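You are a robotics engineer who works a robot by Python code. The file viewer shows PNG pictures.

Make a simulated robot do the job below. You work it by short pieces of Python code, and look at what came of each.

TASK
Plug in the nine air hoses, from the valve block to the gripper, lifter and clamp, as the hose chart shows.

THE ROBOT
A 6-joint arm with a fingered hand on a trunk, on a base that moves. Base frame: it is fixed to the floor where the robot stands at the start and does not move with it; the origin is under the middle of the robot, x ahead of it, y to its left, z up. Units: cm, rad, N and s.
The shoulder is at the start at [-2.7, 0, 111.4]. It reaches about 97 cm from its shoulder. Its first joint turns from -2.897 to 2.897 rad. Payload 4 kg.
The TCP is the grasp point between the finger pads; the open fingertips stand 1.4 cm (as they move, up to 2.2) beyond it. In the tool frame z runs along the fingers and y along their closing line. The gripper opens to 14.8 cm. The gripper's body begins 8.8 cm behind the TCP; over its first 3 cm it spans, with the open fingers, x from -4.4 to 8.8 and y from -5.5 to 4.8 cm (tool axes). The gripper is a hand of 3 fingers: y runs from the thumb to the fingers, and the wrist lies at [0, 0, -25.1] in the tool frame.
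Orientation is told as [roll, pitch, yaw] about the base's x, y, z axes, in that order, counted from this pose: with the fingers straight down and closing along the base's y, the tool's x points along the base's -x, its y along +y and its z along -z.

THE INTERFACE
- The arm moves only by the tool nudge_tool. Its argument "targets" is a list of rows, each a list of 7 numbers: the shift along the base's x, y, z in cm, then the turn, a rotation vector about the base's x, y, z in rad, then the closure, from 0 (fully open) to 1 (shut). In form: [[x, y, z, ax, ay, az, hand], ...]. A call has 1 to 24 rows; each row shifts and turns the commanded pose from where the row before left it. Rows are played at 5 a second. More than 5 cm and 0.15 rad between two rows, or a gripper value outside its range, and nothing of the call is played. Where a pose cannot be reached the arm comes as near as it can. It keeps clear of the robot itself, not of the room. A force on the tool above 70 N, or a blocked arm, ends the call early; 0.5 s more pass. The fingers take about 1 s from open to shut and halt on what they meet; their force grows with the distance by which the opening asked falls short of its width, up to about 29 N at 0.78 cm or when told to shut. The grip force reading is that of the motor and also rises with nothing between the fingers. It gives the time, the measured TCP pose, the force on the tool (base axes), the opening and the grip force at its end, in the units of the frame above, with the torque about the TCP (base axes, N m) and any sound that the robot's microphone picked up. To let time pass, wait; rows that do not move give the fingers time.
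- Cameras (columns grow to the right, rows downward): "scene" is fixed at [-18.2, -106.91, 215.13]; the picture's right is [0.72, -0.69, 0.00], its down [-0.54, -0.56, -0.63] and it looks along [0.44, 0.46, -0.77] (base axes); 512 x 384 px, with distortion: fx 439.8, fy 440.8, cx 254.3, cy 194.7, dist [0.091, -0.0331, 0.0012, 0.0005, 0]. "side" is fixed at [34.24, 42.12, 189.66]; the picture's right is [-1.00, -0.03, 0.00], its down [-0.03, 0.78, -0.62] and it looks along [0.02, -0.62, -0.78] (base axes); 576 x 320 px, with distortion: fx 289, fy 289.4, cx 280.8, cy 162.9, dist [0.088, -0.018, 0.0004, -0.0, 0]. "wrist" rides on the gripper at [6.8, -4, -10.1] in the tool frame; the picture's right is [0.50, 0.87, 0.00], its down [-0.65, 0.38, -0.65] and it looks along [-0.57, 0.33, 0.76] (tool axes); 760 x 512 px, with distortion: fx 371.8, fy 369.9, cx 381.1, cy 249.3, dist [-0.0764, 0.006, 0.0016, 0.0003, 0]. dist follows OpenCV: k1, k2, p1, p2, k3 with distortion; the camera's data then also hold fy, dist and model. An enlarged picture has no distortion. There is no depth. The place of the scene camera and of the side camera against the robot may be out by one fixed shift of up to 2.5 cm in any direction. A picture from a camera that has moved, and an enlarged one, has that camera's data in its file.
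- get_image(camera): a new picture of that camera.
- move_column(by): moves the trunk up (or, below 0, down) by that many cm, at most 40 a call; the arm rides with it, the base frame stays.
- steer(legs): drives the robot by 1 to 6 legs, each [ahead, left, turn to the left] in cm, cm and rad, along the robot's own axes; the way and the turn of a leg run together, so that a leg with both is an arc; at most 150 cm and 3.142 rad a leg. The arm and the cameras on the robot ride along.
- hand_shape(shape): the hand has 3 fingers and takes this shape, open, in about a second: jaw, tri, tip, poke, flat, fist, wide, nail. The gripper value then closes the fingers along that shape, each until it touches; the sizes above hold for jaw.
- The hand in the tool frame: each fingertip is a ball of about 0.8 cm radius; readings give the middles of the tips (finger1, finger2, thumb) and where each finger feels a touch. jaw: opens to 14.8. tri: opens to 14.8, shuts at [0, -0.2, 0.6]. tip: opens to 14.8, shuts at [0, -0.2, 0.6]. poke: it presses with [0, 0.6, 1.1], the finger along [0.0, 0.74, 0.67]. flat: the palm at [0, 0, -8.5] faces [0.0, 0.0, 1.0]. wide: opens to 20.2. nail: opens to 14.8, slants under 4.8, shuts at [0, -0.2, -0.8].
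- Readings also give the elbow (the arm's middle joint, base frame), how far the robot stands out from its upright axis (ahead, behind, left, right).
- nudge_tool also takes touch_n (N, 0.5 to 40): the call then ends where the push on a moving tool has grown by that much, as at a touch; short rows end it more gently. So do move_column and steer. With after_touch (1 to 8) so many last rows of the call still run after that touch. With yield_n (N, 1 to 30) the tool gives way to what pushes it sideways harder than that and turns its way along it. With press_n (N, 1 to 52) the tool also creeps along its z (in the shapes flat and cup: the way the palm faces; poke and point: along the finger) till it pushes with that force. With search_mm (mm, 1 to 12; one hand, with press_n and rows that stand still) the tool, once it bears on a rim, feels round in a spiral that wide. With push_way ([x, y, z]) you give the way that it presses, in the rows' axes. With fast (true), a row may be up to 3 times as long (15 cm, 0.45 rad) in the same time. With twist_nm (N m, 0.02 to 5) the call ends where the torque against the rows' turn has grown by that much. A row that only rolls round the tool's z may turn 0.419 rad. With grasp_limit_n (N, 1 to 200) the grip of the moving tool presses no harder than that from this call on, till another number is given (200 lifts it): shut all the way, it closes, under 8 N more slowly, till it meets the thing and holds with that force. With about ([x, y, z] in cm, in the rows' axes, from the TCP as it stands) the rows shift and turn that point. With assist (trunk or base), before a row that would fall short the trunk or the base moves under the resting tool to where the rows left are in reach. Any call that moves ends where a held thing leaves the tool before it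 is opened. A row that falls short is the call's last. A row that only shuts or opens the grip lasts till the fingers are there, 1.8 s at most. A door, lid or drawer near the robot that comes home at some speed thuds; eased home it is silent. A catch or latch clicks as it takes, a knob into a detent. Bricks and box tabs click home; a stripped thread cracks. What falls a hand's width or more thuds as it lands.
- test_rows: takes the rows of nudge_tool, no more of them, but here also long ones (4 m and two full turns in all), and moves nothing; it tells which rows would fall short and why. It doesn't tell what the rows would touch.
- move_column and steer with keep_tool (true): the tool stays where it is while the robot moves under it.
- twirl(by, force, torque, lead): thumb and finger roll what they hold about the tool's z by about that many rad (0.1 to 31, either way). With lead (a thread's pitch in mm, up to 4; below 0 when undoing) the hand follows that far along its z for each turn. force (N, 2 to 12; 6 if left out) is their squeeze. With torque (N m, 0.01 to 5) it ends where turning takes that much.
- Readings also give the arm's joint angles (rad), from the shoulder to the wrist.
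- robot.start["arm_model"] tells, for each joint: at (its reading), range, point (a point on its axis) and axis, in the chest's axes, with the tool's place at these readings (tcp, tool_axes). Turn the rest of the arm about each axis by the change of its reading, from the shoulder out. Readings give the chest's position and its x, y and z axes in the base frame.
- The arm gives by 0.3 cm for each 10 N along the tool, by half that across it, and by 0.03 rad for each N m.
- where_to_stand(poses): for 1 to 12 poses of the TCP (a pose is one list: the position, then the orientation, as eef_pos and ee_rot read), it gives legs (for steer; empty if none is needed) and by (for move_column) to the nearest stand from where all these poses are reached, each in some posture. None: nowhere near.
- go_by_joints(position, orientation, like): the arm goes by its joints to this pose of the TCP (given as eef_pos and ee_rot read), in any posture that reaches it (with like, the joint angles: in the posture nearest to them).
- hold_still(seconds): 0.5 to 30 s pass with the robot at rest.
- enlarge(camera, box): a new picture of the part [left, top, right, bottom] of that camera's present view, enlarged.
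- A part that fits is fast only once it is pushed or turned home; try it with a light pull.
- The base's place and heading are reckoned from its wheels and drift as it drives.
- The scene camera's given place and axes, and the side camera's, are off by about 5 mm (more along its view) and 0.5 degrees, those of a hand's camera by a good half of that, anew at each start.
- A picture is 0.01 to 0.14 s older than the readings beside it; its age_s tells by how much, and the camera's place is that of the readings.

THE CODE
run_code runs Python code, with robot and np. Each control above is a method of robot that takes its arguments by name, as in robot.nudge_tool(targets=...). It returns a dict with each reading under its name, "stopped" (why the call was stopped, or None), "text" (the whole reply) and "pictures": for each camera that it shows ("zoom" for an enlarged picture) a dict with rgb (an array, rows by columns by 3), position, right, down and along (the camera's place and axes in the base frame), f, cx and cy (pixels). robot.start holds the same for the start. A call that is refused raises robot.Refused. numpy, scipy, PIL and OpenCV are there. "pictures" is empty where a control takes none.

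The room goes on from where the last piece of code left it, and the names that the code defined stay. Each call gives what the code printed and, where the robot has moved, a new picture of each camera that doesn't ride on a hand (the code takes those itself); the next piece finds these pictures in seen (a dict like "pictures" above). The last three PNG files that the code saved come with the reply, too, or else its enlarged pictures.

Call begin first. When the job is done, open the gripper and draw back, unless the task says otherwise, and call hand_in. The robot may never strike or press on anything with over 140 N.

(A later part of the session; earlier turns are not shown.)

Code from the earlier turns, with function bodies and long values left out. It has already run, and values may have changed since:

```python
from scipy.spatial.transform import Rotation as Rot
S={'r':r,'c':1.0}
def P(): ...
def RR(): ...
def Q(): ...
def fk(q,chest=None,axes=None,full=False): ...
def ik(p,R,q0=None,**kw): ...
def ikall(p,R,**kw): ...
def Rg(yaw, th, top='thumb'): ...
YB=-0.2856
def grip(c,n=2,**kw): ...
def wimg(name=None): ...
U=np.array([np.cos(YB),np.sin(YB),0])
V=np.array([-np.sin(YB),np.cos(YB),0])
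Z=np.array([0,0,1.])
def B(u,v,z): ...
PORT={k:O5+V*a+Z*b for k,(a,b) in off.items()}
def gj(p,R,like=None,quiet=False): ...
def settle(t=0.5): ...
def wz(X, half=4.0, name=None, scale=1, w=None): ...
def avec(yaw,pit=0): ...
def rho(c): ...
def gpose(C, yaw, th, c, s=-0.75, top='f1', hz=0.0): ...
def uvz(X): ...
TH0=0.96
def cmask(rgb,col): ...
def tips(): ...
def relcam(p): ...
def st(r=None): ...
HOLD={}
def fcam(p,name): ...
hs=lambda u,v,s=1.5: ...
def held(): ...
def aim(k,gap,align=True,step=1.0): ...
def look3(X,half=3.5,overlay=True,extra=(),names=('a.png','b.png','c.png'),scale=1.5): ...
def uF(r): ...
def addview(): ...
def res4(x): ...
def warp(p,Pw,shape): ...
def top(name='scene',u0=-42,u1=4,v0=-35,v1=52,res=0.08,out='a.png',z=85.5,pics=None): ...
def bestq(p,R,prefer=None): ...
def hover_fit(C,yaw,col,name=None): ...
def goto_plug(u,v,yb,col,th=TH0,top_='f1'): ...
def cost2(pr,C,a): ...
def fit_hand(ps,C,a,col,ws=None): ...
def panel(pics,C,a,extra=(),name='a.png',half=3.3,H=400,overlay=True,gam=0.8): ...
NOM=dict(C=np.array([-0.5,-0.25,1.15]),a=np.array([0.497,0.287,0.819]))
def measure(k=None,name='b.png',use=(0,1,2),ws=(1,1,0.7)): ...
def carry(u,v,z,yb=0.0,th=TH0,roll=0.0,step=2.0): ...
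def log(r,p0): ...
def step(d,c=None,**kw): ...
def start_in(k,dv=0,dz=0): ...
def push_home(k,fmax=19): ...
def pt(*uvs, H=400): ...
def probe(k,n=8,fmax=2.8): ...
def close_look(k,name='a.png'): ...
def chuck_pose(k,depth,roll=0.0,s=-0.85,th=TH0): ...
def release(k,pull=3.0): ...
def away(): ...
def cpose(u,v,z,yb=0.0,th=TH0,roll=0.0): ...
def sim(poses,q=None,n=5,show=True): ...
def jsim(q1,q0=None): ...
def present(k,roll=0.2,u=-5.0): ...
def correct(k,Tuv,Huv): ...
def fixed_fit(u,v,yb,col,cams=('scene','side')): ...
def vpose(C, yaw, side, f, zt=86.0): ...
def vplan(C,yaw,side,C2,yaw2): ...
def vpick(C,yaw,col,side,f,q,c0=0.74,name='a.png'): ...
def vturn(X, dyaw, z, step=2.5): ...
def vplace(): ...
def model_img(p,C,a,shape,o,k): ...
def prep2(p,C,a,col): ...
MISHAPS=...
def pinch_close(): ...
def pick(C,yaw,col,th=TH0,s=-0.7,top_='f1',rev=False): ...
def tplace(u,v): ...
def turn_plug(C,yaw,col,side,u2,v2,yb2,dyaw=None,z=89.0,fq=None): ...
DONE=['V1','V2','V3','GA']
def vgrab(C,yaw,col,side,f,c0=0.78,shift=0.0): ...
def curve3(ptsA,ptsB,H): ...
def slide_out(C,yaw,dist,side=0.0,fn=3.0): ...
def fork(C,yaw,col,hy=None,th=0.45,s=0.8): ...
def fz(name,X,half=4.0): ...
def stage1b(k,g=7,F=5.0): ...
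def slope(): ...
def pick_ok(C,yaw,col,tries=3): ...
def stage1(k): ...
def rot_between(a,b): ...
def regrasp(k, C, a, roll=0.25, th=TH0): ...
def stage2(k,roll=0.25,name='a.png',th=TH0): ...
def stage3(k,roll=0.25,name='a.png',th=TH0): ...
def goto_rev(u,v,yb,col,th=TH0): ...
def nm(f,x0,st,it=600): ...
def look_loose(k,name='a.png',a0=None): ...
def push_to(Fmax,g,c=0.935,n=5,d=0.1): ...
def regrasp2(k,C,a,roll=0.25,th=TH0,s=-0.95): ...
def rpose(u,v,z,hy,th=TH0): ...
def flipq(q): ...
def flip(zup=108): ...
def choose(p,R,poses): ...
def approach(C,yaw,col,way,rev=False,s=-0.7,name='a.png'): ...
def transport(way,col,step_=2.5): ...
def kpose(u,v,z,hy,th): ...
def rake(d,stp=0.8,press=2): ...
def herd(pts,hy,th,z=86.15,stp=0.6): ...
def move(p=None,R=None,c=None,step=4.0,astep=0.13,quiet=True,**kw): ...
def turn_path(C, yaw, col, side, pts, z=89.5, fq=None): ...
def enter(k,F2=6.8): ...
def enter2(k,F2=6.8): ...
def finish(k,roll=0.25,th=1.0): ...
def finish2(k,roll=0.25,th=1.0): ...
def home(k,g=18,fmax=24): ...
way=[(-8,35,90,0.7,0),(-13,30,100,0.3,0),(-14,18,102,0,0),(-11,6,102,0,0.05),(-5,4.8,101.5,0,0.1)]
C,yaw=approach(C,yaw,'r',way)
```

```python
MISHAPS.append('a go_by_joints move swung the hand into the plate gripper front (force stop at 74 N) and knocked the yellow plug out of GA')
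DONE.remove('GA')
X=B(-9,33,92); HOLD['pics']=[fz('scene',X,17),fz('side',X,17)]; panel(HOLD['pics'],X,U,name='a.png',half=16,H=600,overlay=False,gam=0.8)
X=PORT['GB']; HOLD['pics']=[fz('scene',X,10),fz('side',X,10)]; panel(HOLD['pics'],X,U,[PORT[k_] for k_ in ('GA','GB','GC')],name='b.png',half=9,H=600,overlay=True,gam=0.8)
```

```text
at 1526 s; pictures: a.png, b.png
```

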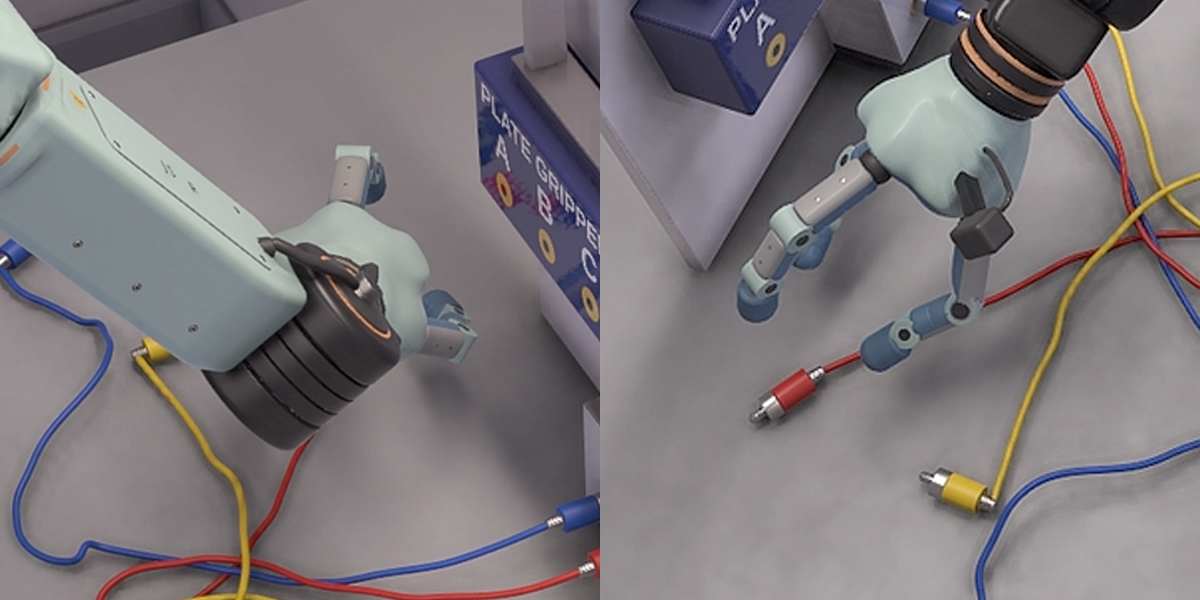

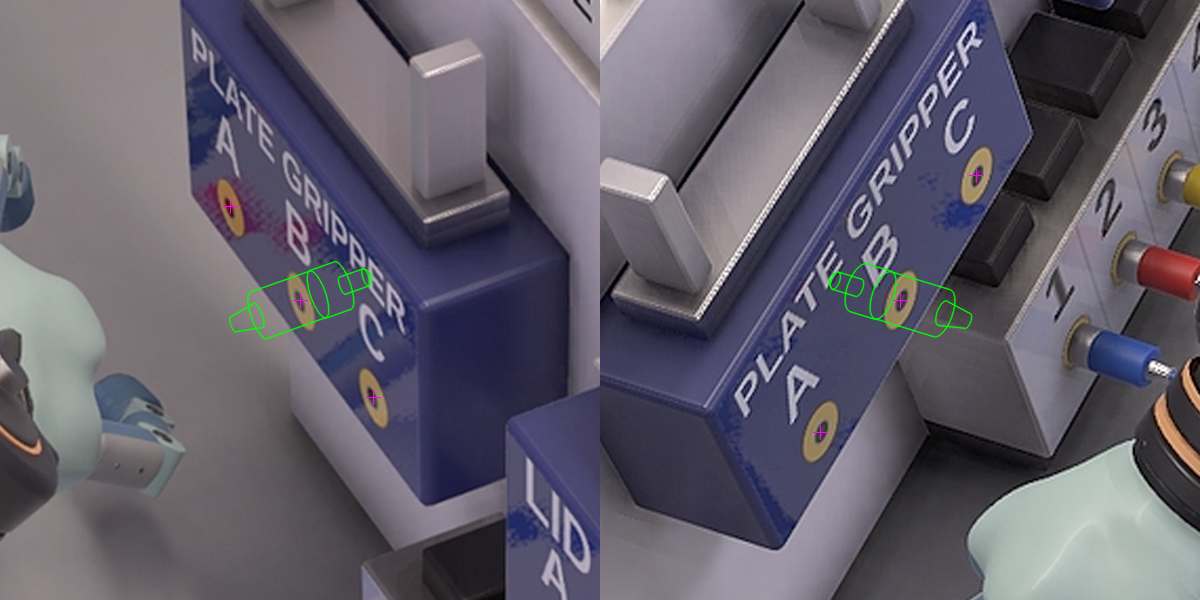

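```python
_gj0=gj
def hand_pts(q):
    p,R,js=fk(q,full=True); loc=np.array([[0,0,1.4],[4.5,2.5,0.6],[-4.5,2.5,0.6],[0,-5,0.6],[8.8,-5.5,-10],[5.5,4.8,-9],[-5.5,4.8,-9],[-4,-5.5,-9],[0,0,-25]])
    return np.vstack([p+loc@R.T,js[3:5]])
def risk(q0,q1):
    worst=99
    for t in np.linspace(0,1,25):
        for X in hand_pts(np.array(q0)*(1-t)+np.array(q1)*t):
            u_,v_,z_=uvz(X); dv=max(abs(v_)-33,0); du=max(-u_,u_-10,0)
            worst=min(worst,np.hypot(du,dv),(z_-84.9)*2.0 if (u_>-42 and abs(v_)<68) else 99,31-u_)
    return worst
def gj(p,R,like=None,quiet=True,margin=12):
    p=np.array(p,float)
    if like is None:
        sols=ikall(p,R)
        if not sols: raise RuntimeError('no ik')
        like=min(sols,key=lambda q:np.abs(q-Q()).sum())
    like,e=ik(p,R,like); w=risk(Q(),like)
    if w<margin: raise RuntimeError('joint move too near: %.1f'%w)
    r=_gj0(p,R,like,quiet)
    if r['stopped']: raise RuntimeError('stopped')
    return r
def travel(p,R,q,via=None):
    # reach (p,R) in the posture q: by joints only to a spot well clear of the board, then in a straight line
    u_,v_,z_=uvz(p); ps=B(min(u_-8,-30),v_,max(z_+6,114)) if via is None else via
    q0=np.array(q,float); qs,w=sim([(ps,R)],q0,n=10,show=False)
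    if w>0.01: raise RuntimeError('via not reachable %.2f'%w)
    qc,wc=sim([(ps,R)],n=12,show=False)
    cu=uvz(P())
    if wc<0.01 and np.abs(qc-qs).max()<0.1 and cu[0]<-12 and cu[2]>100: move(ps,R,step=4)
    else:
        if cu[0]>-28 or cu[2]<110:
            r=move(B(min(cu[0],-30),cu[1],max(cu[2],114)),RR(),step=3)
            if r['stopped']: raise RuntimeError('stopped')
        gj(ps,R,like=qs)
    r=move(p,R,step=3)
    if r['stopped']: raise RuntimeError('stopped')
def approach(C,yaw,col,way,rev=False,s=-0.7,name='a.png'):
    ya=yaw+np.pi*rev; p,R=gpose(C,ya,TH0,0.84,s=s); HOLD['C']=R.T@(C-p)
    q=choose(p,R,[rpose(*a_) if len(a_)==4 else cpose(*a_[:4],roll=a_[4]) for a_ in way])
    if q is None: raise RuntimeError('no way')
    ph=p+Z*9-avec(ya)*3; qh,e=ik(ph,R,q); grip(0.6,1); travel(ph,R,qh); move(p+Z*4.5-avec(ya)*3,R,c=0.55)
    C,yaw,e=hover_fit(C,yaw,col,name); print(Q()); return C,yaw
def go_carry(way,stp=2.2):
    for a_ in way:
        r=carry(*a_[:4],roll=a_[4],step=stp); print(np.round(uF(r),1),r['finger_force'],slope(),end=' | ')
        if r['stopped'] or r['gripper_width']<0.9 or r['finger_force']<1.0 or np.linalg.norm(r['force'])>2.6: print('halt'); return False
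    print(); return True
way=[(-8,34,89.5,0.8,0),(-13,27,96,0.4,0),(-15,16,99,0.0,0),(-12,7,101,0,0.05),(-5,4.8,101.5,0,0.1)]
HOLD['C']=NOM['C'].copy(); q,w=sim([gpose(C,yaw,TH0,0.84)]+[cpose(*a_[:4],roll=a_[4]) for a_ in way])
if w<0.01 and pick_ok(C,yaw,'r'):
    if go_carry(way[:-1]): present('LA',roll=0.1); print(slope())
```

```text
[ 0.179  0.845  0.     1.615 -1.338 -0.734  1.714] 0.000
[ 0.187  0.637  0.     1.964 -0.983 -0.707  1.474] 0.000
[ 0.166  0.344  0.     2.306 -0.408 -0.637  1.241] 0.000
[ 0.24   0.205  0.     2.424  0.04  -0.585  1.071] 0.000
[ 0.527  0.229  0.     2.296 -0.537 -0.528  1.487] 0.000
[ 0.557  0.354  0.     2.045 -0.783 -0.457  1.767] 0.000
plug uvz [-2.941 38.037 85.63 ] yaw_b 1.01 err 0.094
touch at tips z [88.405 85.762 85.89 ] [None, None, [-0.54, -2.21, 1.5]]
pos=[66.13, 3.72, 86.69] F=[-1.49, -0.27, 4.68] w=1.98 gf=4.1 tips=[[0.98, 0.6, 0.31], [-1.3, 0.94, 0.55], [0.02, -1.43, 0.43]] touch=[None, [-1.0, 0.26, 0.57], [-0.41, -1.25, 0.86]]
[87.453 85.83  85.878]
pos=[66.04, 3.78, 88.59] F=[-0.14, -0.45, 0.06] w=1.93 gf=2.9 tips=[[1.05, 0.59, 0.38], [-1.44, 0.72, 0.5], [-0.01, -1.67, 0.52]] touch=[None, [-1.04, 0.05, 0.57], [-0.36, -1.12, 0.48]]
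slope 1
[ 0.5  0.1 -1. ] 2.7 7 | [-0.1 -0.2  0.6] 2.8 13 | [ 0.4  0.1 -0.5] 2.7 17 | [-0.6  0.3 -0.1] 2.4 16 | 
hand [-0.501 -0.296  0.884] [0.68  0.405 0.611] yaw_b -0.044 pitch 0.306 err [0.029, 0.035, 0.097] tip-port [-3.09  -0.123  0.854]
pos=[57.09, -28.14, 102.51] F=[-0.53, -0.03, -0.93] w=1.84 gf=3.0 tips=[[1.09, 0.72, 0.42], [-1.37, 0.75, 0.55], [0.03, -1.52, 0.46]] touch=[None, [-1.16, 0.22, 0.71], [-0.41, -1.12, 0.59]]
[ 0.545  0.412  0.     1.761 -2.044 -0.346  3.03 ]
hand [-0.45  -0.323  0.892] [0.708 0.474 0.523] yaw_b -0.060 pitch 0.144 err [0.036, 0.051, 0.076] tip-port [-0.561 -0.261  0.289]
19
at 1550 s; pictures: scene, side, b.png, a.png
```

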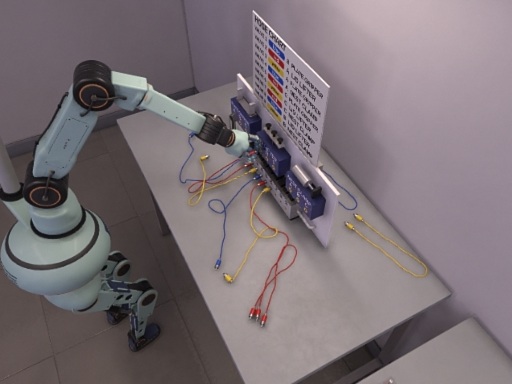

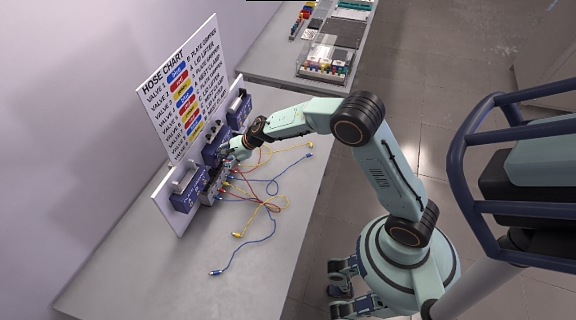

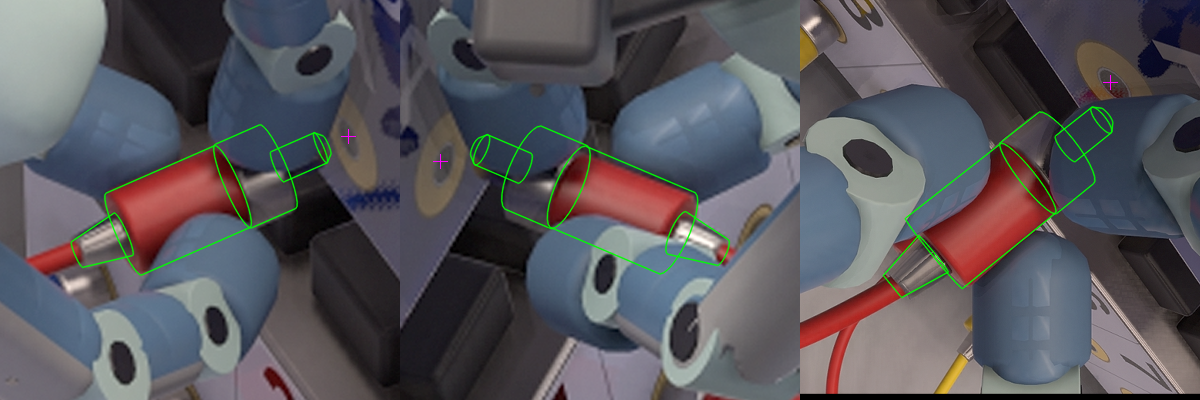

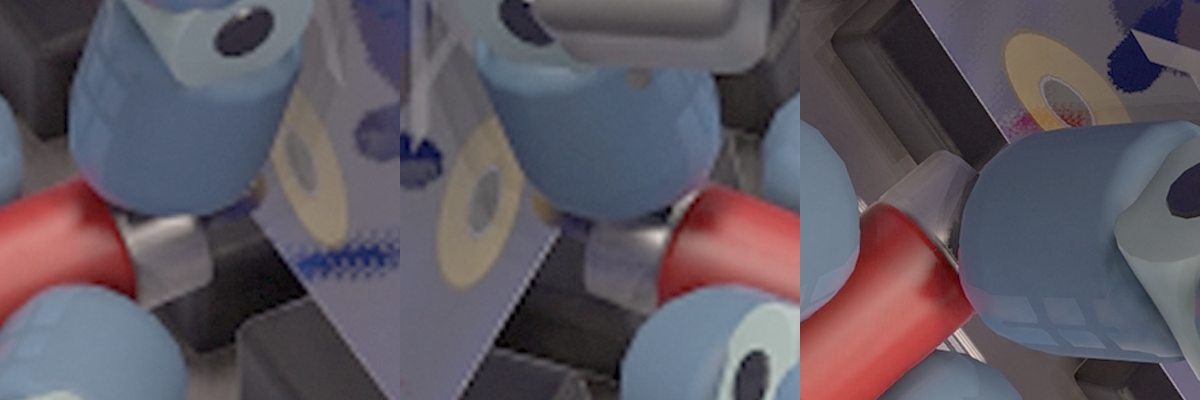

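```python
def theta(): return np.arccos(-RR()[2,2])
def rot_about(X,rv,d=np.zeros(3),**kw):
    Ro=Rot.from_rotvec(rv).as_matrix(); return move(X+Ro@(P()-X)+d,Ro@RR(),**kw)
def mouth(k,n=6):
    p0=P().copy(); HOLD['p0']=p0; f0=uF(S['r'])[0]
    for i in range(n):
        r=step(U*0.15-Z*0.01)
        if (i>0 and uF(r)[0]<-1.6) or r['stopped']: break
    log(r,p0); return r
def level(k,th=TH0):
    # the pin sits in the mouth: bring the pinch onto the port's line and turn the hand about the pinch
    C,a=held(); tp=tips(); M=(tp[1]+tp[2])/2; s=(M-C)@a; Mp=C+a*s; L=2.31-s
    d=L*(a-U); d=d-U*(d@U)+U*(L*(a@U-1))
    ax=tp[1]-tp[2]; ax=ax/np.linalg.norm(ax); ax=ax*np.sign(ax@-V)
    rv=ax*(th-theta())-Z*np.arctan2(a@V,a@U); print('level',np.round([d@U,d@V,d[2]],2),'turn %.2f'%(th-theta()))
    r=rot_about(Mp,rv,d,step=0.3,astep=0.06); settle(0.5)
    HOLD['a']=RR().T@U; HOLD['C']=RR().T@(Mp+d-U*s-P()); log(S['r'],HOLD['p0'])
k='LA'
T,e1=pt((261,180),(537,194)); Hh,e2=pt((300,166),(486,198)); d=uvz(T)-uvz(Hh); print(d,e1,e2,theta())
rot_about(T,-V*0.04,-V*d[1]-Z*(d[2]+0.03)+U*(-d[0]-0.3),step=1)
r=mouth(k); close_look(k); print(slope(),Q())
```

```text
[-0.519 -0.118  0.14 ] [0.02, 0.02] [0.0, 0.0] 0.7097304496710579
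 d [ 0.359 -0.153 -0.05 ] F [-2.2 -0.2 -0.1] gf 4.4 w 1.82 TTT  
hand [-0.493 -0.325  0.882] [0.721 0.479 0.501] yaw_b -0.063 pitch 0.204 err [0.039, 0.058, 0.055] tip-port [ 0.046 -0.095  0.191]
12 [ 0.539  0.424  0.     1.768 -1.892 -0.325  2.882]
at 1555 s; pictures: scene, side, b.png, a.png
```

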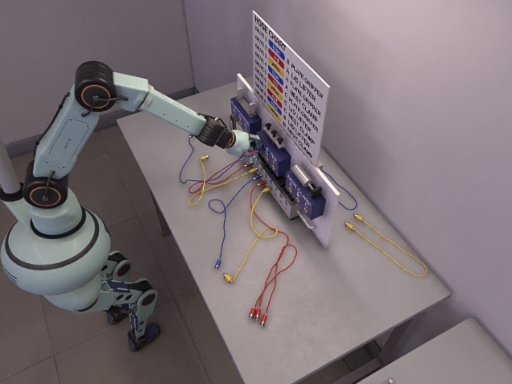

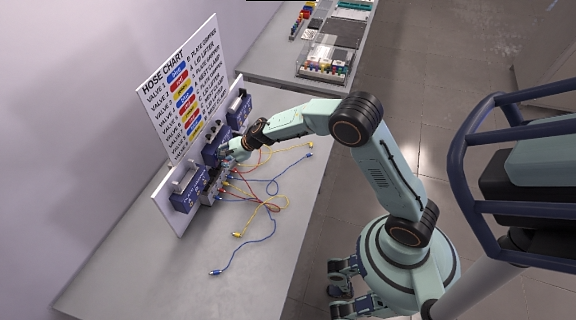

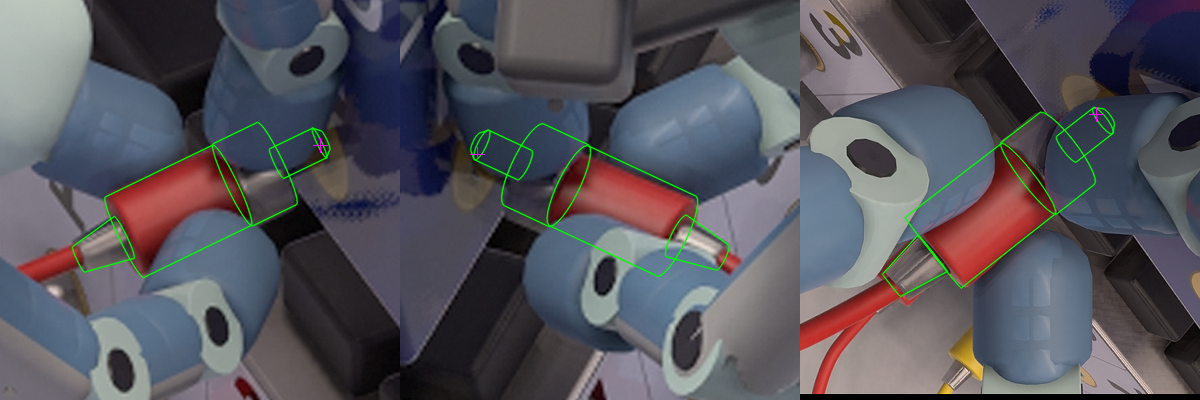

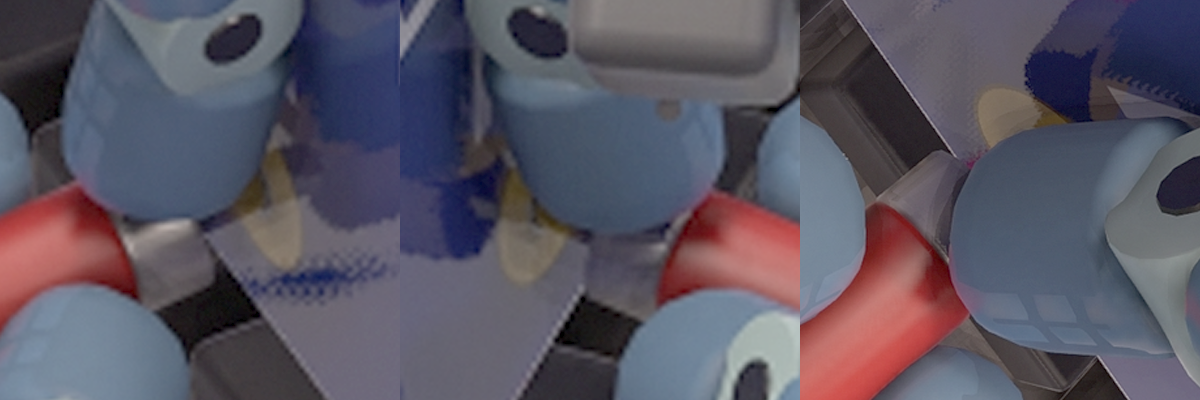

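```python
r=S['r']; print([None if t is None else uvz(P()+RR()@np.array(t))-uvz(PORT[k]) for t in (r.get('touch') or [])])
level(k,0.98)
if uF(S['r'])[0]>-1.2:
    for i in range(3):
        r=step(U*0.1)
        if uF(r)[0]<-1.3: break
    log(r,HOLD['p0'])
close_look(k); print(slope(),Q())
```

```text
[array([-1.004,  0.014,  0.563]), array([-2.541, -0.674, -0.241]), array([-2.65 ,  0.769, -0.165])]
level [-0.06 -0.16  0.53] turn 0.24
 d [ 0.297 -0.224  0.41 ] F [-0.   0.2  0.1] gf 4.1 w 1.55   
 d [ 0.464 -0.049  0.35 ] F [0.3 0.2 0.3] gf 0.1 w 1.43   
Traceback (most recent call last):
  File "code40", line 13, in close_look
    measure(k); C,a=held(); panel(HOLD['pics'],C+a*1.6,a,name=name,half=2.0,overlay=False,gam=0.6)
    ~~~~~~~^^^
  File "code37", line 48, in measure
    C,a,e=fit_hand([pics[i] for i in use],C,a,HOLD['col'],[ws[i] for i in use])
          ~~~~~~~~^^^^^^^^^^^^^^^^^^^^^^^^^^^^^^^^^^^^^^^^^^^^^^^^^^^^^^^^^^^^^
  File "code37", line 32, in fit_hand
    prs=[prep2(p,x[:3],avec(*x[3:]),col) for p in ps]
         ~~~~~^^^^^^^^^^^^^^^^^^^^^^^^^^
  File "code55", line 24, in prep2
    m=np.zeros(pr['wt'].shape,np.uint8); cv2.fillConvexPoly(m,np.round((reg-pr['o'])*pr['k']).astype(np.int32),1); pr['wt']=pr['wt']*m
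                                         ~~~~~~~~~~~~~~~~~~^^^^^^^^^^^^^^^^^^^^^^^^^^^^^^^^^^^^^^^^^^^^^^^^^^^^^^
cv2.error: OpenCV(4.12.0) :-1: error: (-5:Bad argument) in function 'fillConvexPoly'
> Overload resolution failed:
>  - Layout of the output array img is incompatible with cv::Mat
>  - Expected Ptr<cv::UMat> for argument 'img'
at 1560 s; pictures: scene, side, 1928_zoom.png, 1929_zoom.png, 1930_zoom.png
```

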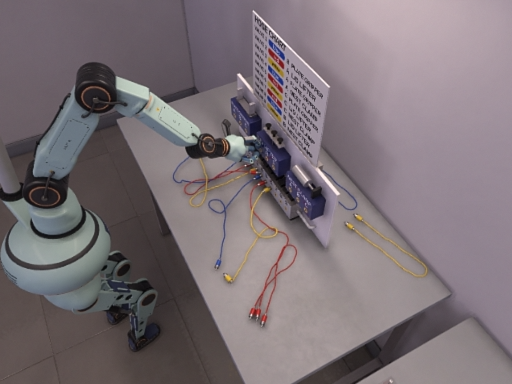

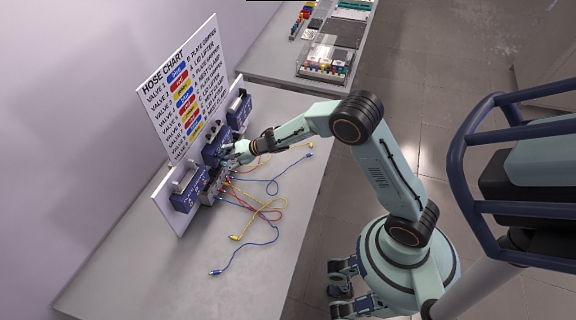

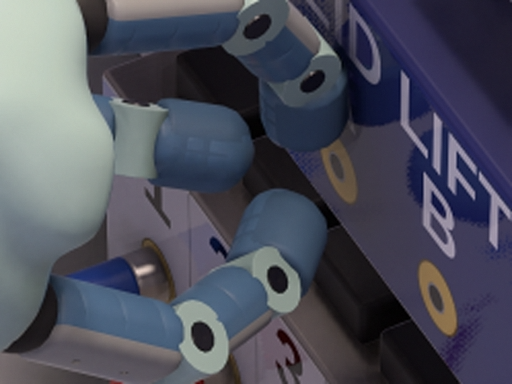

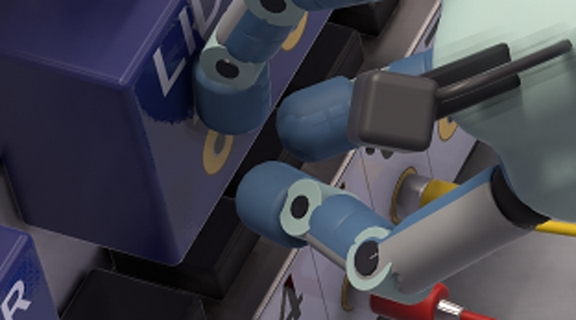

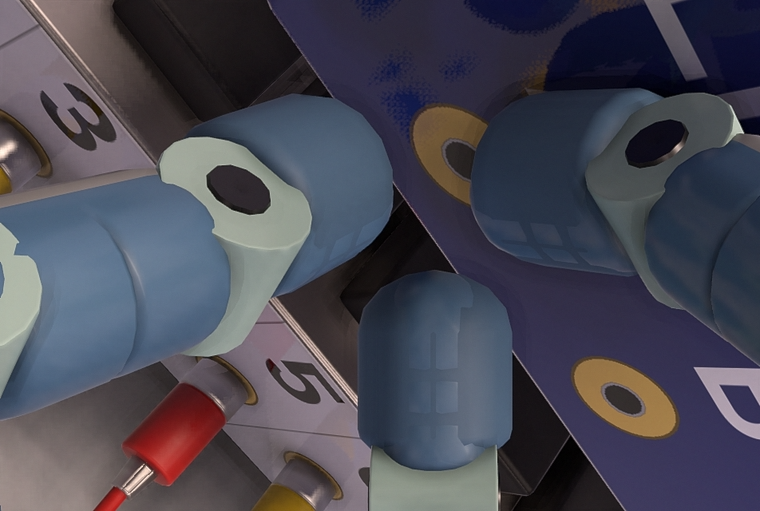

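```python
MISHAPS.append('red plug (V2 hose) slipped out of the pinch at LA and fell ~16 cm on the table')
def away():
    u_,v_,z_=uvz(P()); move(P()-U*5+Z*4,step=3); move(B(min(u_-5,-30),v_,max(z_+4,115)),step=4)
    gj([30,22,120],Rg(0.7,0.4,'f1'),like=[-0.7,-0.22,0,1.995,-0.122,0.9,1.115])
grip(0.7,1); away(); top('scene',-42,6,-55,55,0.1,'a.png'); top('side',-34,2,-5,50,0.055,'b.png')
```

```text
SHORT [-27.03   4.67 114.18] [-30.      4.688 115.   ] t: 1564.0 | eef_pos: [34.12, -21.07, 114.18] | ee_rot: [0.532, 0.866, -2.626] | force: [0.1, -0.3, 0.3] | moment: [-0.01, -0.01, -0.02] | gripper_width: 4.55 | finger_force: 0.1 | shape: tip | fingertips: [[2.7, 1.47
at 1568 s; pictures: scene, side, a.png, b.png
```

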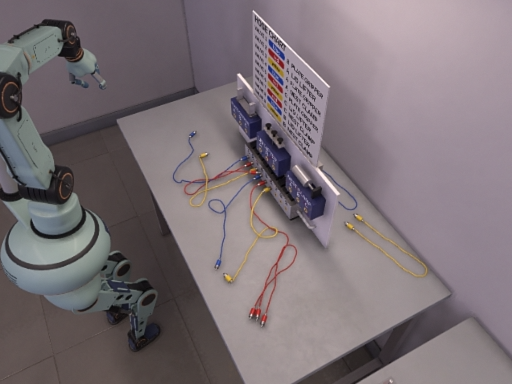

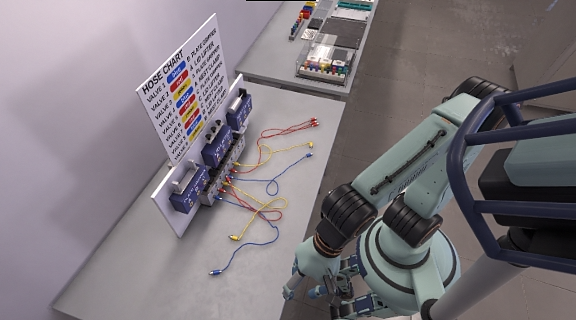

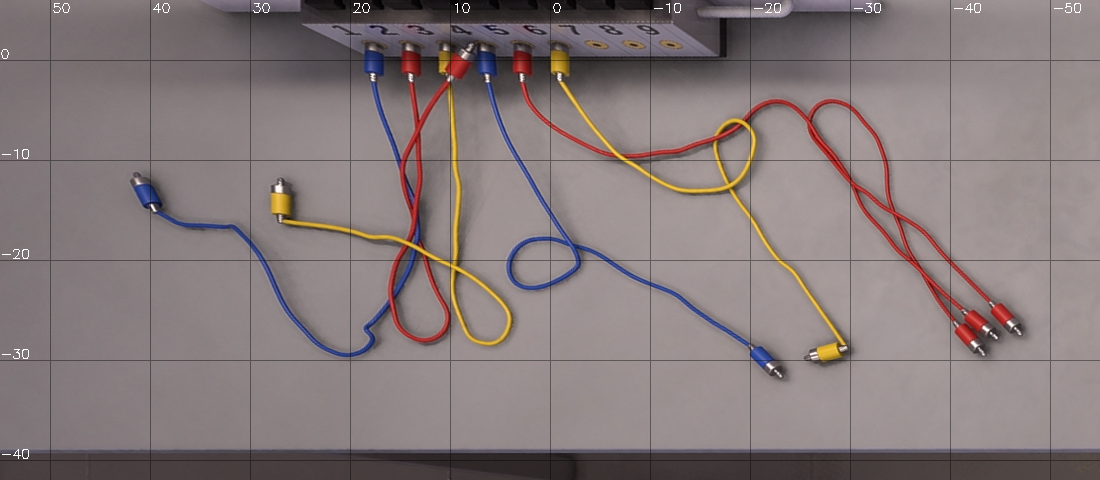

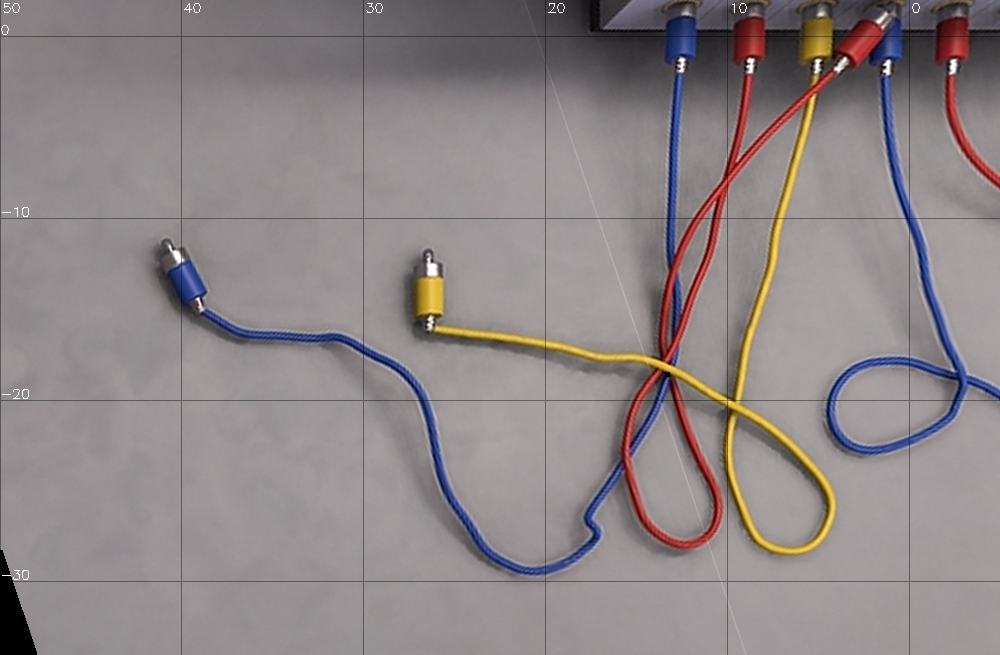

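```python
MISHAPS[-1]='red plug (V2 hose) slipped out of the pinch at LA and fell ~11 cm onto the plugs in V3/V4'
Cs=B(-2.3,5.4,90.3); pics=[fz('scene',Cs,4.2),fz('side',Cs,4.2)]; HOLD['pics']=pics
C,a,e=fit_hand(pics,Cs,avec(YB-0.7,0.0),'r',[1,1]); print(uvz(C),'yaw_b %.3f pitch %.3f'%(np.arctan2(a@V,a@U),np.arcsin(a[2])),e)
panel(pics,C,a,name='a.png',H=600,half=4)
```

```text
[-2.055  5.303 89.992] yaw_b -0.656 pitch 0.105 [0.033, 0.092]
at 1568 s; pictures: a.png
```

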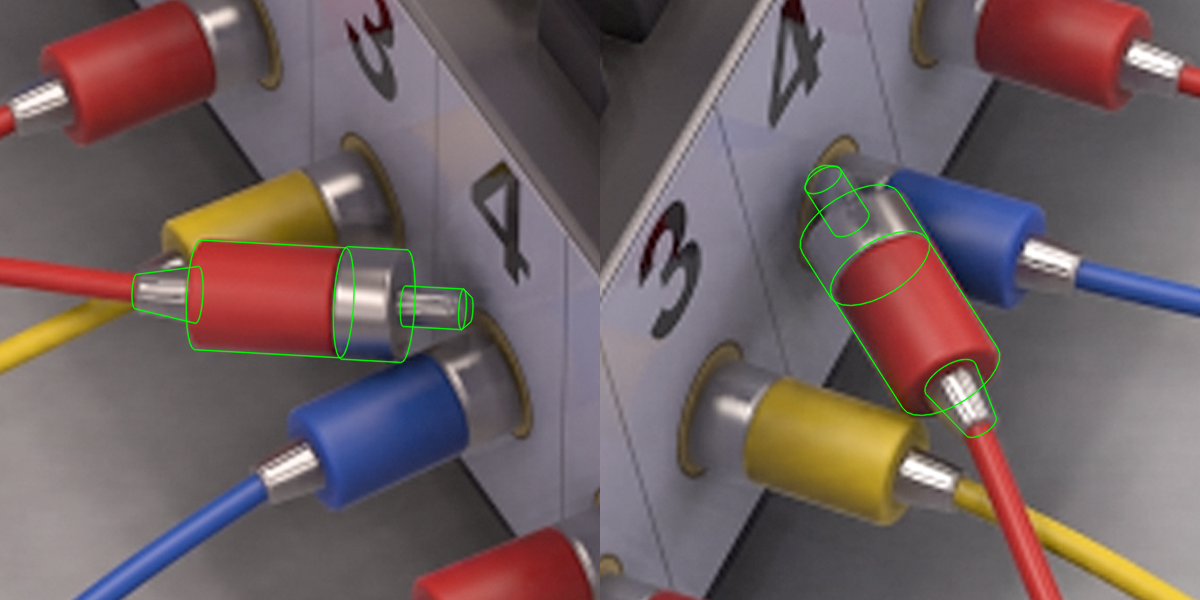

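```python
Hh=B(-5.9,8.9,89.4); R=Rg(YB-0.72,0.8,'f1'); p=Hh-R@np.array([0,0,0.6])
R2=Rg(YB-0.2,0.8,'f1')
q=choose(p,R,[(B(-9,12,94),R),(B(-10,21,92),R2),(B(-13,21,87),R2)])
qh,e=ik(p+Z*6-avec(YB-0.72)*3,R,q); grip(0.8,1); travel(p+Z*6-avec(YB-0.72)*3,R,qh)
move(p+Z*2.2-avec(YB-0.72)*0.5,R,c=0.87,step=1.5); settle()
pics=[fz('scene',Hh,5),fz('side',Hh,5),relcam(wz(Hh,4))]; HOLD['pics']=pics; panel(pics,C,a,[Hh,Hh-avec(YB-0.72,0.15)*2],name='a.png',half=6)
```

```text
[ 0.15   0.631  0.     1.854 -1.681  0.561 -2.841] [ 0.022  0.57   0.     2.191 -2.531  0.593 -2.28 ] err 0.000 roll travel 1.07 min|q5| 0.45
[ 0.151  0.63   0.     1.855  1.46  -0.561  0.301] [ 0.023  0.57   0.     2.191  0.61  -0.593  0.862] err 0.000 roll travel 1.07 min|q5| 0.45
at 1576 s; pictures: scene, side, a.png
```

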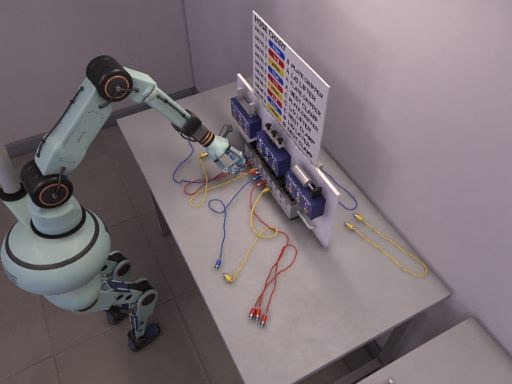

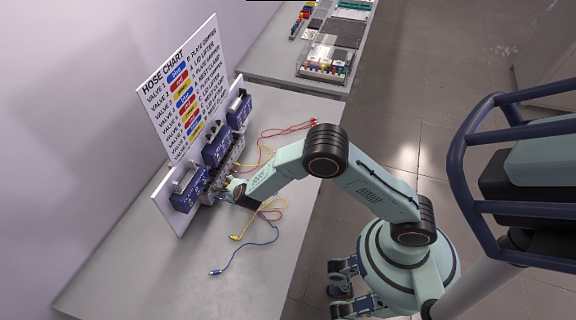

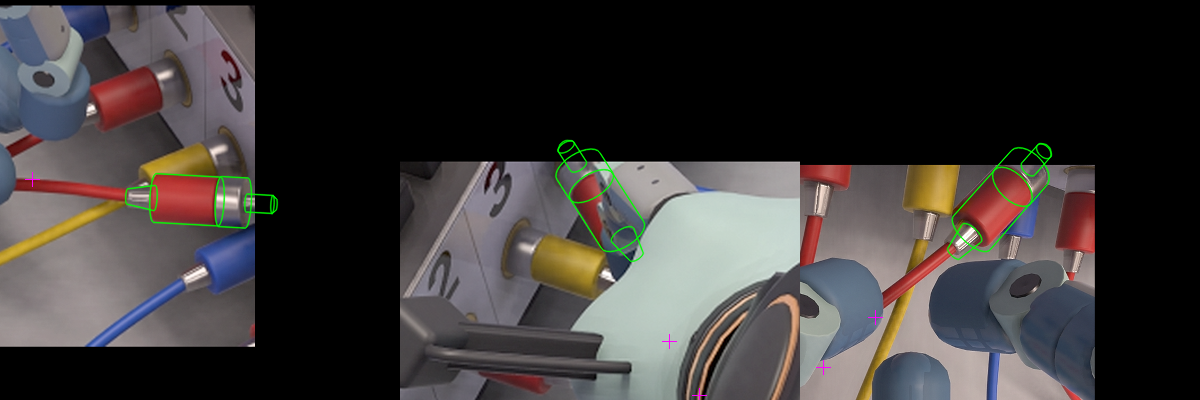

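```python
r=move(p-Z*0.25,R,c=0.88,step=0.5,touch_n=3); st()
r=grip(1.0,3,grasp_limit_n=6); st()
r=move(P()+Z*2.5-avec(YB-0.72)*1.0,step=0.8); settle(); st()
X=P()+RR()[:,2]*2; pics=[fz('scene',X,7),fz('side',X,7),relcam(wz(X,6))]; HOLD['pics']=pics; panel(pics,X,U,name='a.png',half=6,overlay=False)
```

```text
pos=[55.25, -22.59, 89.62] F=[0.0, 1.0, 0.9] w=1.72 gf=0.0 tips=[[1.47, 0.81, 0.63], [-1.41, 0.97, 0.63], [0.02, -1.68, 0.67]] touch=None
pos=[55.25, -22.58, 89.61] F=[0.02, 0.5, 0.53] w=0.0 gf=6.3 tips=[[0.53, 0.38, 0.74], [-0.63, 0.44, 0.8], [0.01, -0.82, 0.77]] touch=None
pos=[54.84, -21.75, 92.1] F=[-0.01, -0.06, 0.15] w=0.0 gf=6.0 tips=[[0.32, 0.16, 0.7], [-0.63, 0.44, 0.8], [0.01, -0.82, 0.77]] touch=None
at 1582 s; pictures: scene, side, a.png
```

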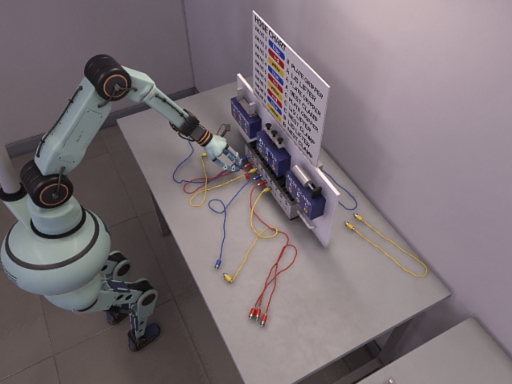

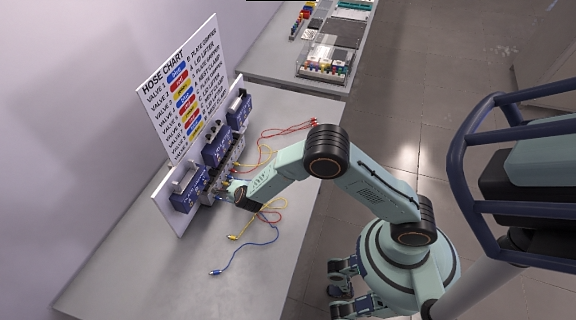

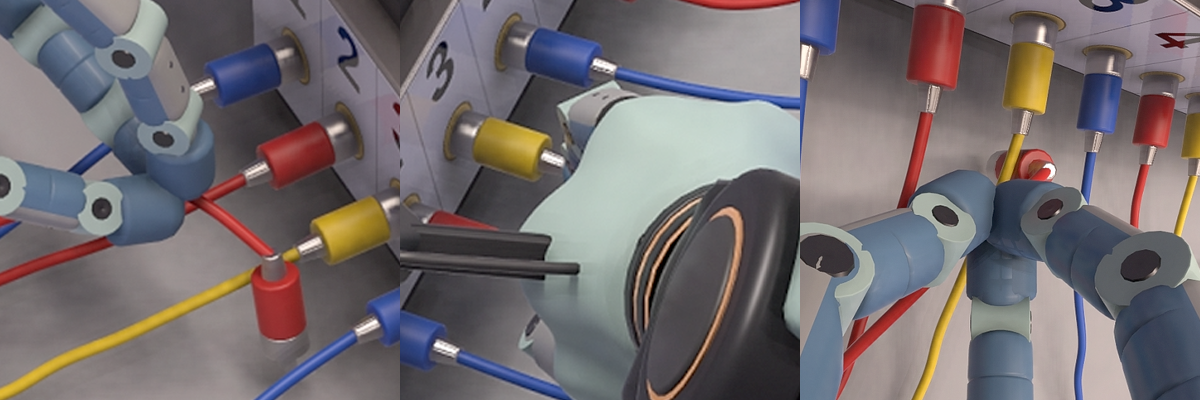

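```python
move(P()+Z*5.5-U*2.5,step=1.5)
R2=Rg(YB-0.1,0.8,'f1'); move(B(-9.5,20.5,97),R2,step=1.5,astep=0.08); settle()
move(B(-9.5,20.5,92),R2,step=1); settle()
X=P()-Z*3; pics=[fz('scene',X,7),fz('side',X,7),relcam(wz(X,6))]; panel(pics,X,U,name='b.png',half=6,overlay=False)
move(B(-11,20.3,90),R2,step=0.6); move(B(-13.5,20,87.3),R2,step=0.6,touch_n=3); grip(0.8,2); move(P()+Z*5-U*1.5,c=0.65,step=1.5); settle()
X=B(-10,21,85.6); pics=[fz('scene',X,9),fz('side',X,9),relcam(wz(X,8))]; panel(pics,X,U,name='a.png',half=8,overlay=False); top('scene',-34,2,-5,50,0.07,'c.png')
```

```text
at 1596 s; pictures: scene, side, b.png, a.png, c.png
```

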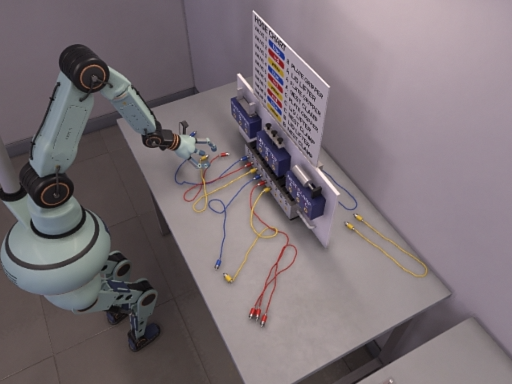

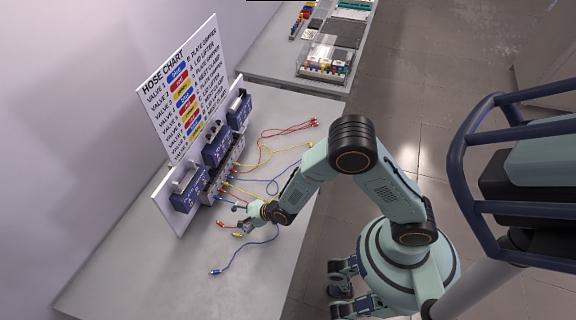

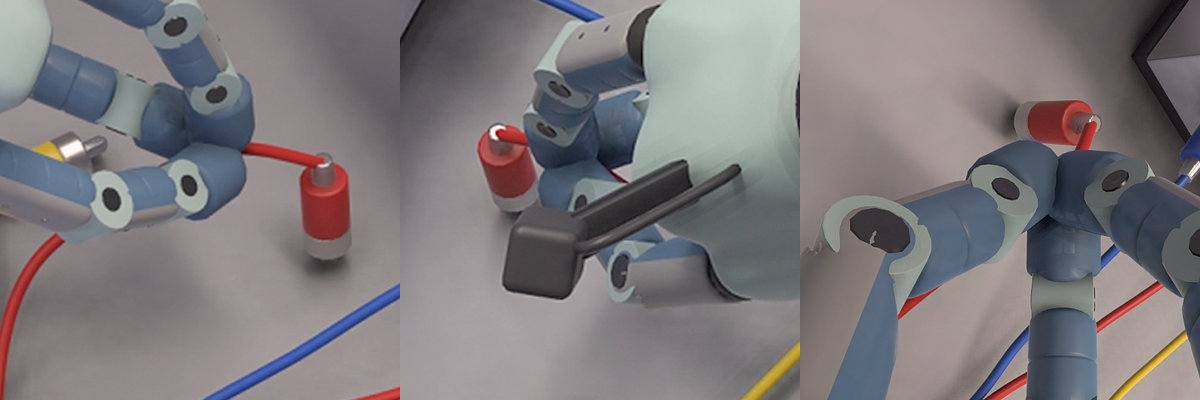

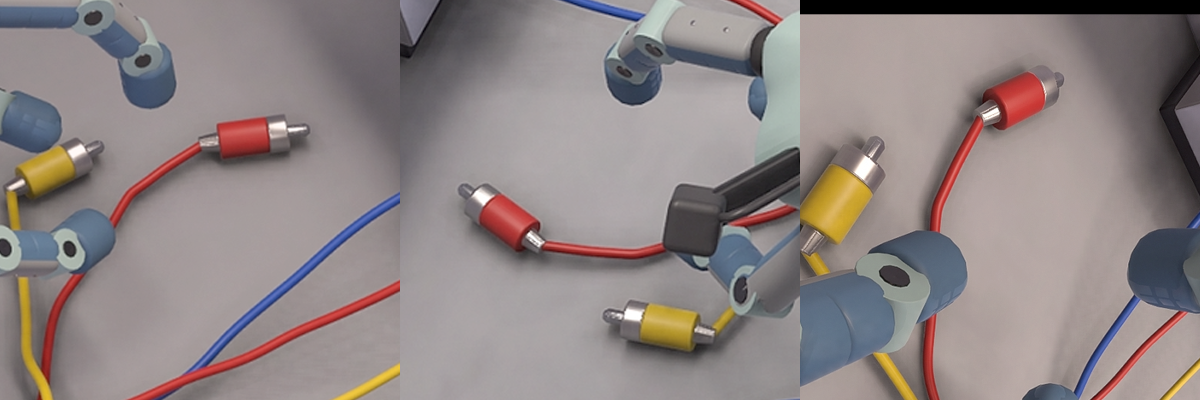

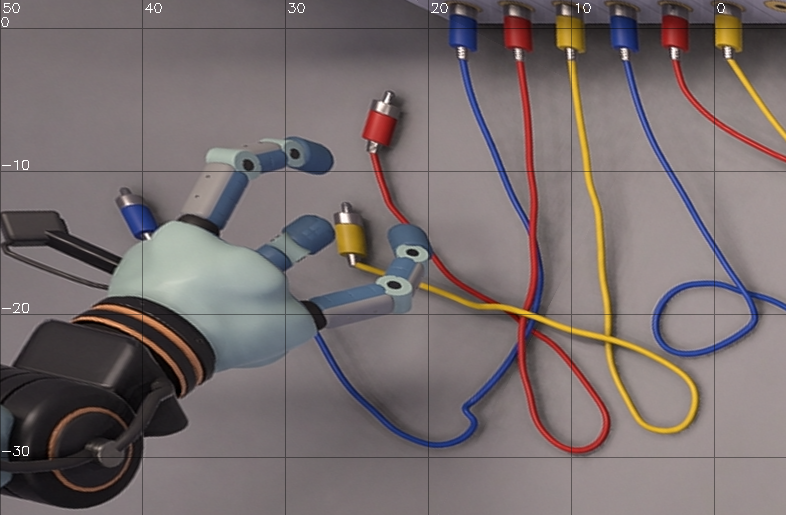

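```python
Ca,ya=fixed_fit(-14.7,25.5,0.05,'y')
p,R=gpose(Ca,ya,TH0,0.74); move(p+Z*6.5-avec(ya)*3,R,c=0.55,step=2); move(p+Z*4.5-avec(ya)*3,R)
Ca,ya,e=hover_fit(Ca,ya,'y','c.png')
C,yaw=fixed_fit(-6.5,23.2,-0.3,'r')
p,R=gpose(C,yaw,TH0,0.74); move(p+Z*4.5-avec(yaw)*3,R,step=2); C,yaw,e=hover_fit(C,yaw,'r'); print(Q())
def over_anvil(Ca,ya,gap=0.5):
    HOLD['Ca']=Ca; HOLD['ya']=ya
    R=Rg(ya,TH0,'f1'); X=Ca+Z*(1.46+gap); pz=X-R@HOLD['C']
    p=P().copy(); p[2]=pz[2]+1.0; move(p,step=1.5); move(pz+Z*1.0,R,step=1.5,astep=0.08); move(pz,R,step=1); settle(); measure(None,'b.png')
    C,a=held(); n=np.cross(Z,avec(ya)); dy=(ya-np.arctan2(a[1],a[0])+np.pi)%(2*np.pi)-np.pi
    d=X-C; d[2]=0; print('off',np.round([d@avec(ya),d@n],2),'dyaw %.2f'%dy,'slope',slope())
    rot_about(C,Z*dy,d,step=0.5); settle()
def pick2(C,yaw,col,s=-0.5,tries=3):
    for t in range(tries):
        res_=pick(C,yaw,col,s=s)
        if res_ is None: return False
        C,yaw=res_; r=S['r']; sl=slope(); print('slope',sl)
        if r['finger_force']>2.0 and sl is not None and sl<22:
            HOLD.update(C=NOM['C']-NOM['a']*(s+0.7),a=NOM['a'].copy()); return True
        print('weak pinch, again'); u,v,_=uvz(C); C,yaw=tplace(u,v)
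    return False
def anvil_press():
    p0=P().copy(); HOLD['p0']=p0; c=S['c']
    for i in range(10):
        r=step(-Z*0.17,c,grasp_limit_n=3); log(r,p0); t=r.get('touch') or [None]*3
        if r['force'][2]>4.5 or (t[0] is not None and r['force'][2]>3) or (p0-P())[2]>1.35: break
    print('slope',slope())
if pick2(C,yaw,'r'):
    over_anvil(Ca,ya); anvil_press()
    X=Ca+Z*1; pics=[fz('scene',X,4.5),fz('side',X,4.5),relcam(wz(X,3.5))]; panel(pics,X,U,name='a.png',half=3.3,overlay=False)
```

```text
fixed fit [-14.501  25.169  85.63 ] yaw_b 0.12 err 0.14
plug uvz [-14.336  25.125  85.63 ] yaw_b 0.12 err 0.040
fixed fit [-6.673 22.989 85.63 ] yaw_b -0.30 err 0.16
plug uvz [-6.472 22.895 85.63 ] yaw_b -0.30 err 0.037
[-0.099  0.562  0.     2.105  0.902 -0.735  0.721]
plug uvz [-6.478 22.928 85.63 ] yaw_b -0.30 err 0.041
touch at tips z [88.559 85.846 85.808] [None, None, [-0.51, -2.31, 1.5]]
pos=[58.65, -9.34, 86.81] F=[1.38, 0.19, 3.94] w=1.78 gf=4.4 tips=[[0.86, 0.54, 0.34], [-1.27, 0.87, 0.44], [-0.01, -1.37, 0.32]] touch=[None, [-1.13, 0.38, 0.6], [-0.39, -1.22, 0.91]]
[87.455 86.01  86.059]
pos=[58.75, -9.34, 88.38] F=[-0.23, 0.14, -0.19] w=1.57 gf=2.9 tips=[[1.12, 0.59, 0.37], [-1.47, 0.64, 0.63], [-0.04, -1.59, 0.62]] touch=[None, [-1.09, 0.27, 0.71], [-0.35, -1.1, 0.6]]
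slope -4
hand [-0.644 -0.335  0.81 ] [0.511 0.302 0.805] yaw_b 0.116 pitch 0.024 err [0.035, 0.035, 0.082] tip-port None
off [ 0.06 -0.14] dyaw 0.01 slope 9
 d [-0.089 -0.016 -0.09 ] F [ 0.  -0.  -0.1] gf 2.5 w 1.76 -TT  
 d [ 0.082  0.004 -0.21 ] F [-0.2  0.2 -0.1] gf 3.1 w 1.73 -TT  
 d [-0.001  0.073 -0.49 ] F [-0.4  0.2 -0.2] gf 2.8 w 1.74 -TT  
 d [-0.028 -0.081 -0.63 ] F [ 0.2  0.2 -0.3] gf 3.0 w 1.74 -TT  
 d [ 0.079  0.013 -0.89 ] F [-0.1  0.1 -0.1] gf 2.9 w 1.74 -TT  
 d [ 0.137  0.031 -1.   ] F [ 0.2 -0.1 -0. ] gf 3.0 w 1.79 -TT  
 d [ 0.028  0.081 -1.1  ] F [ 0.3  0.1 -0.3] gf 2.8 w 1.81 -TT  
 d [ 0.076 -0.009 -1.31 ] F [ 0.4  0.3 -0.3] gf 3.3 w 1.81 -TT  
 d [-0.011 -0.034 -1.49 ] F [ 0.1 -0.2 -0.4] gf 3.1 w 1.81 -TT  
slope 9
at 1624 s; pictures: scene, side, c.png, b.png, a.png
```

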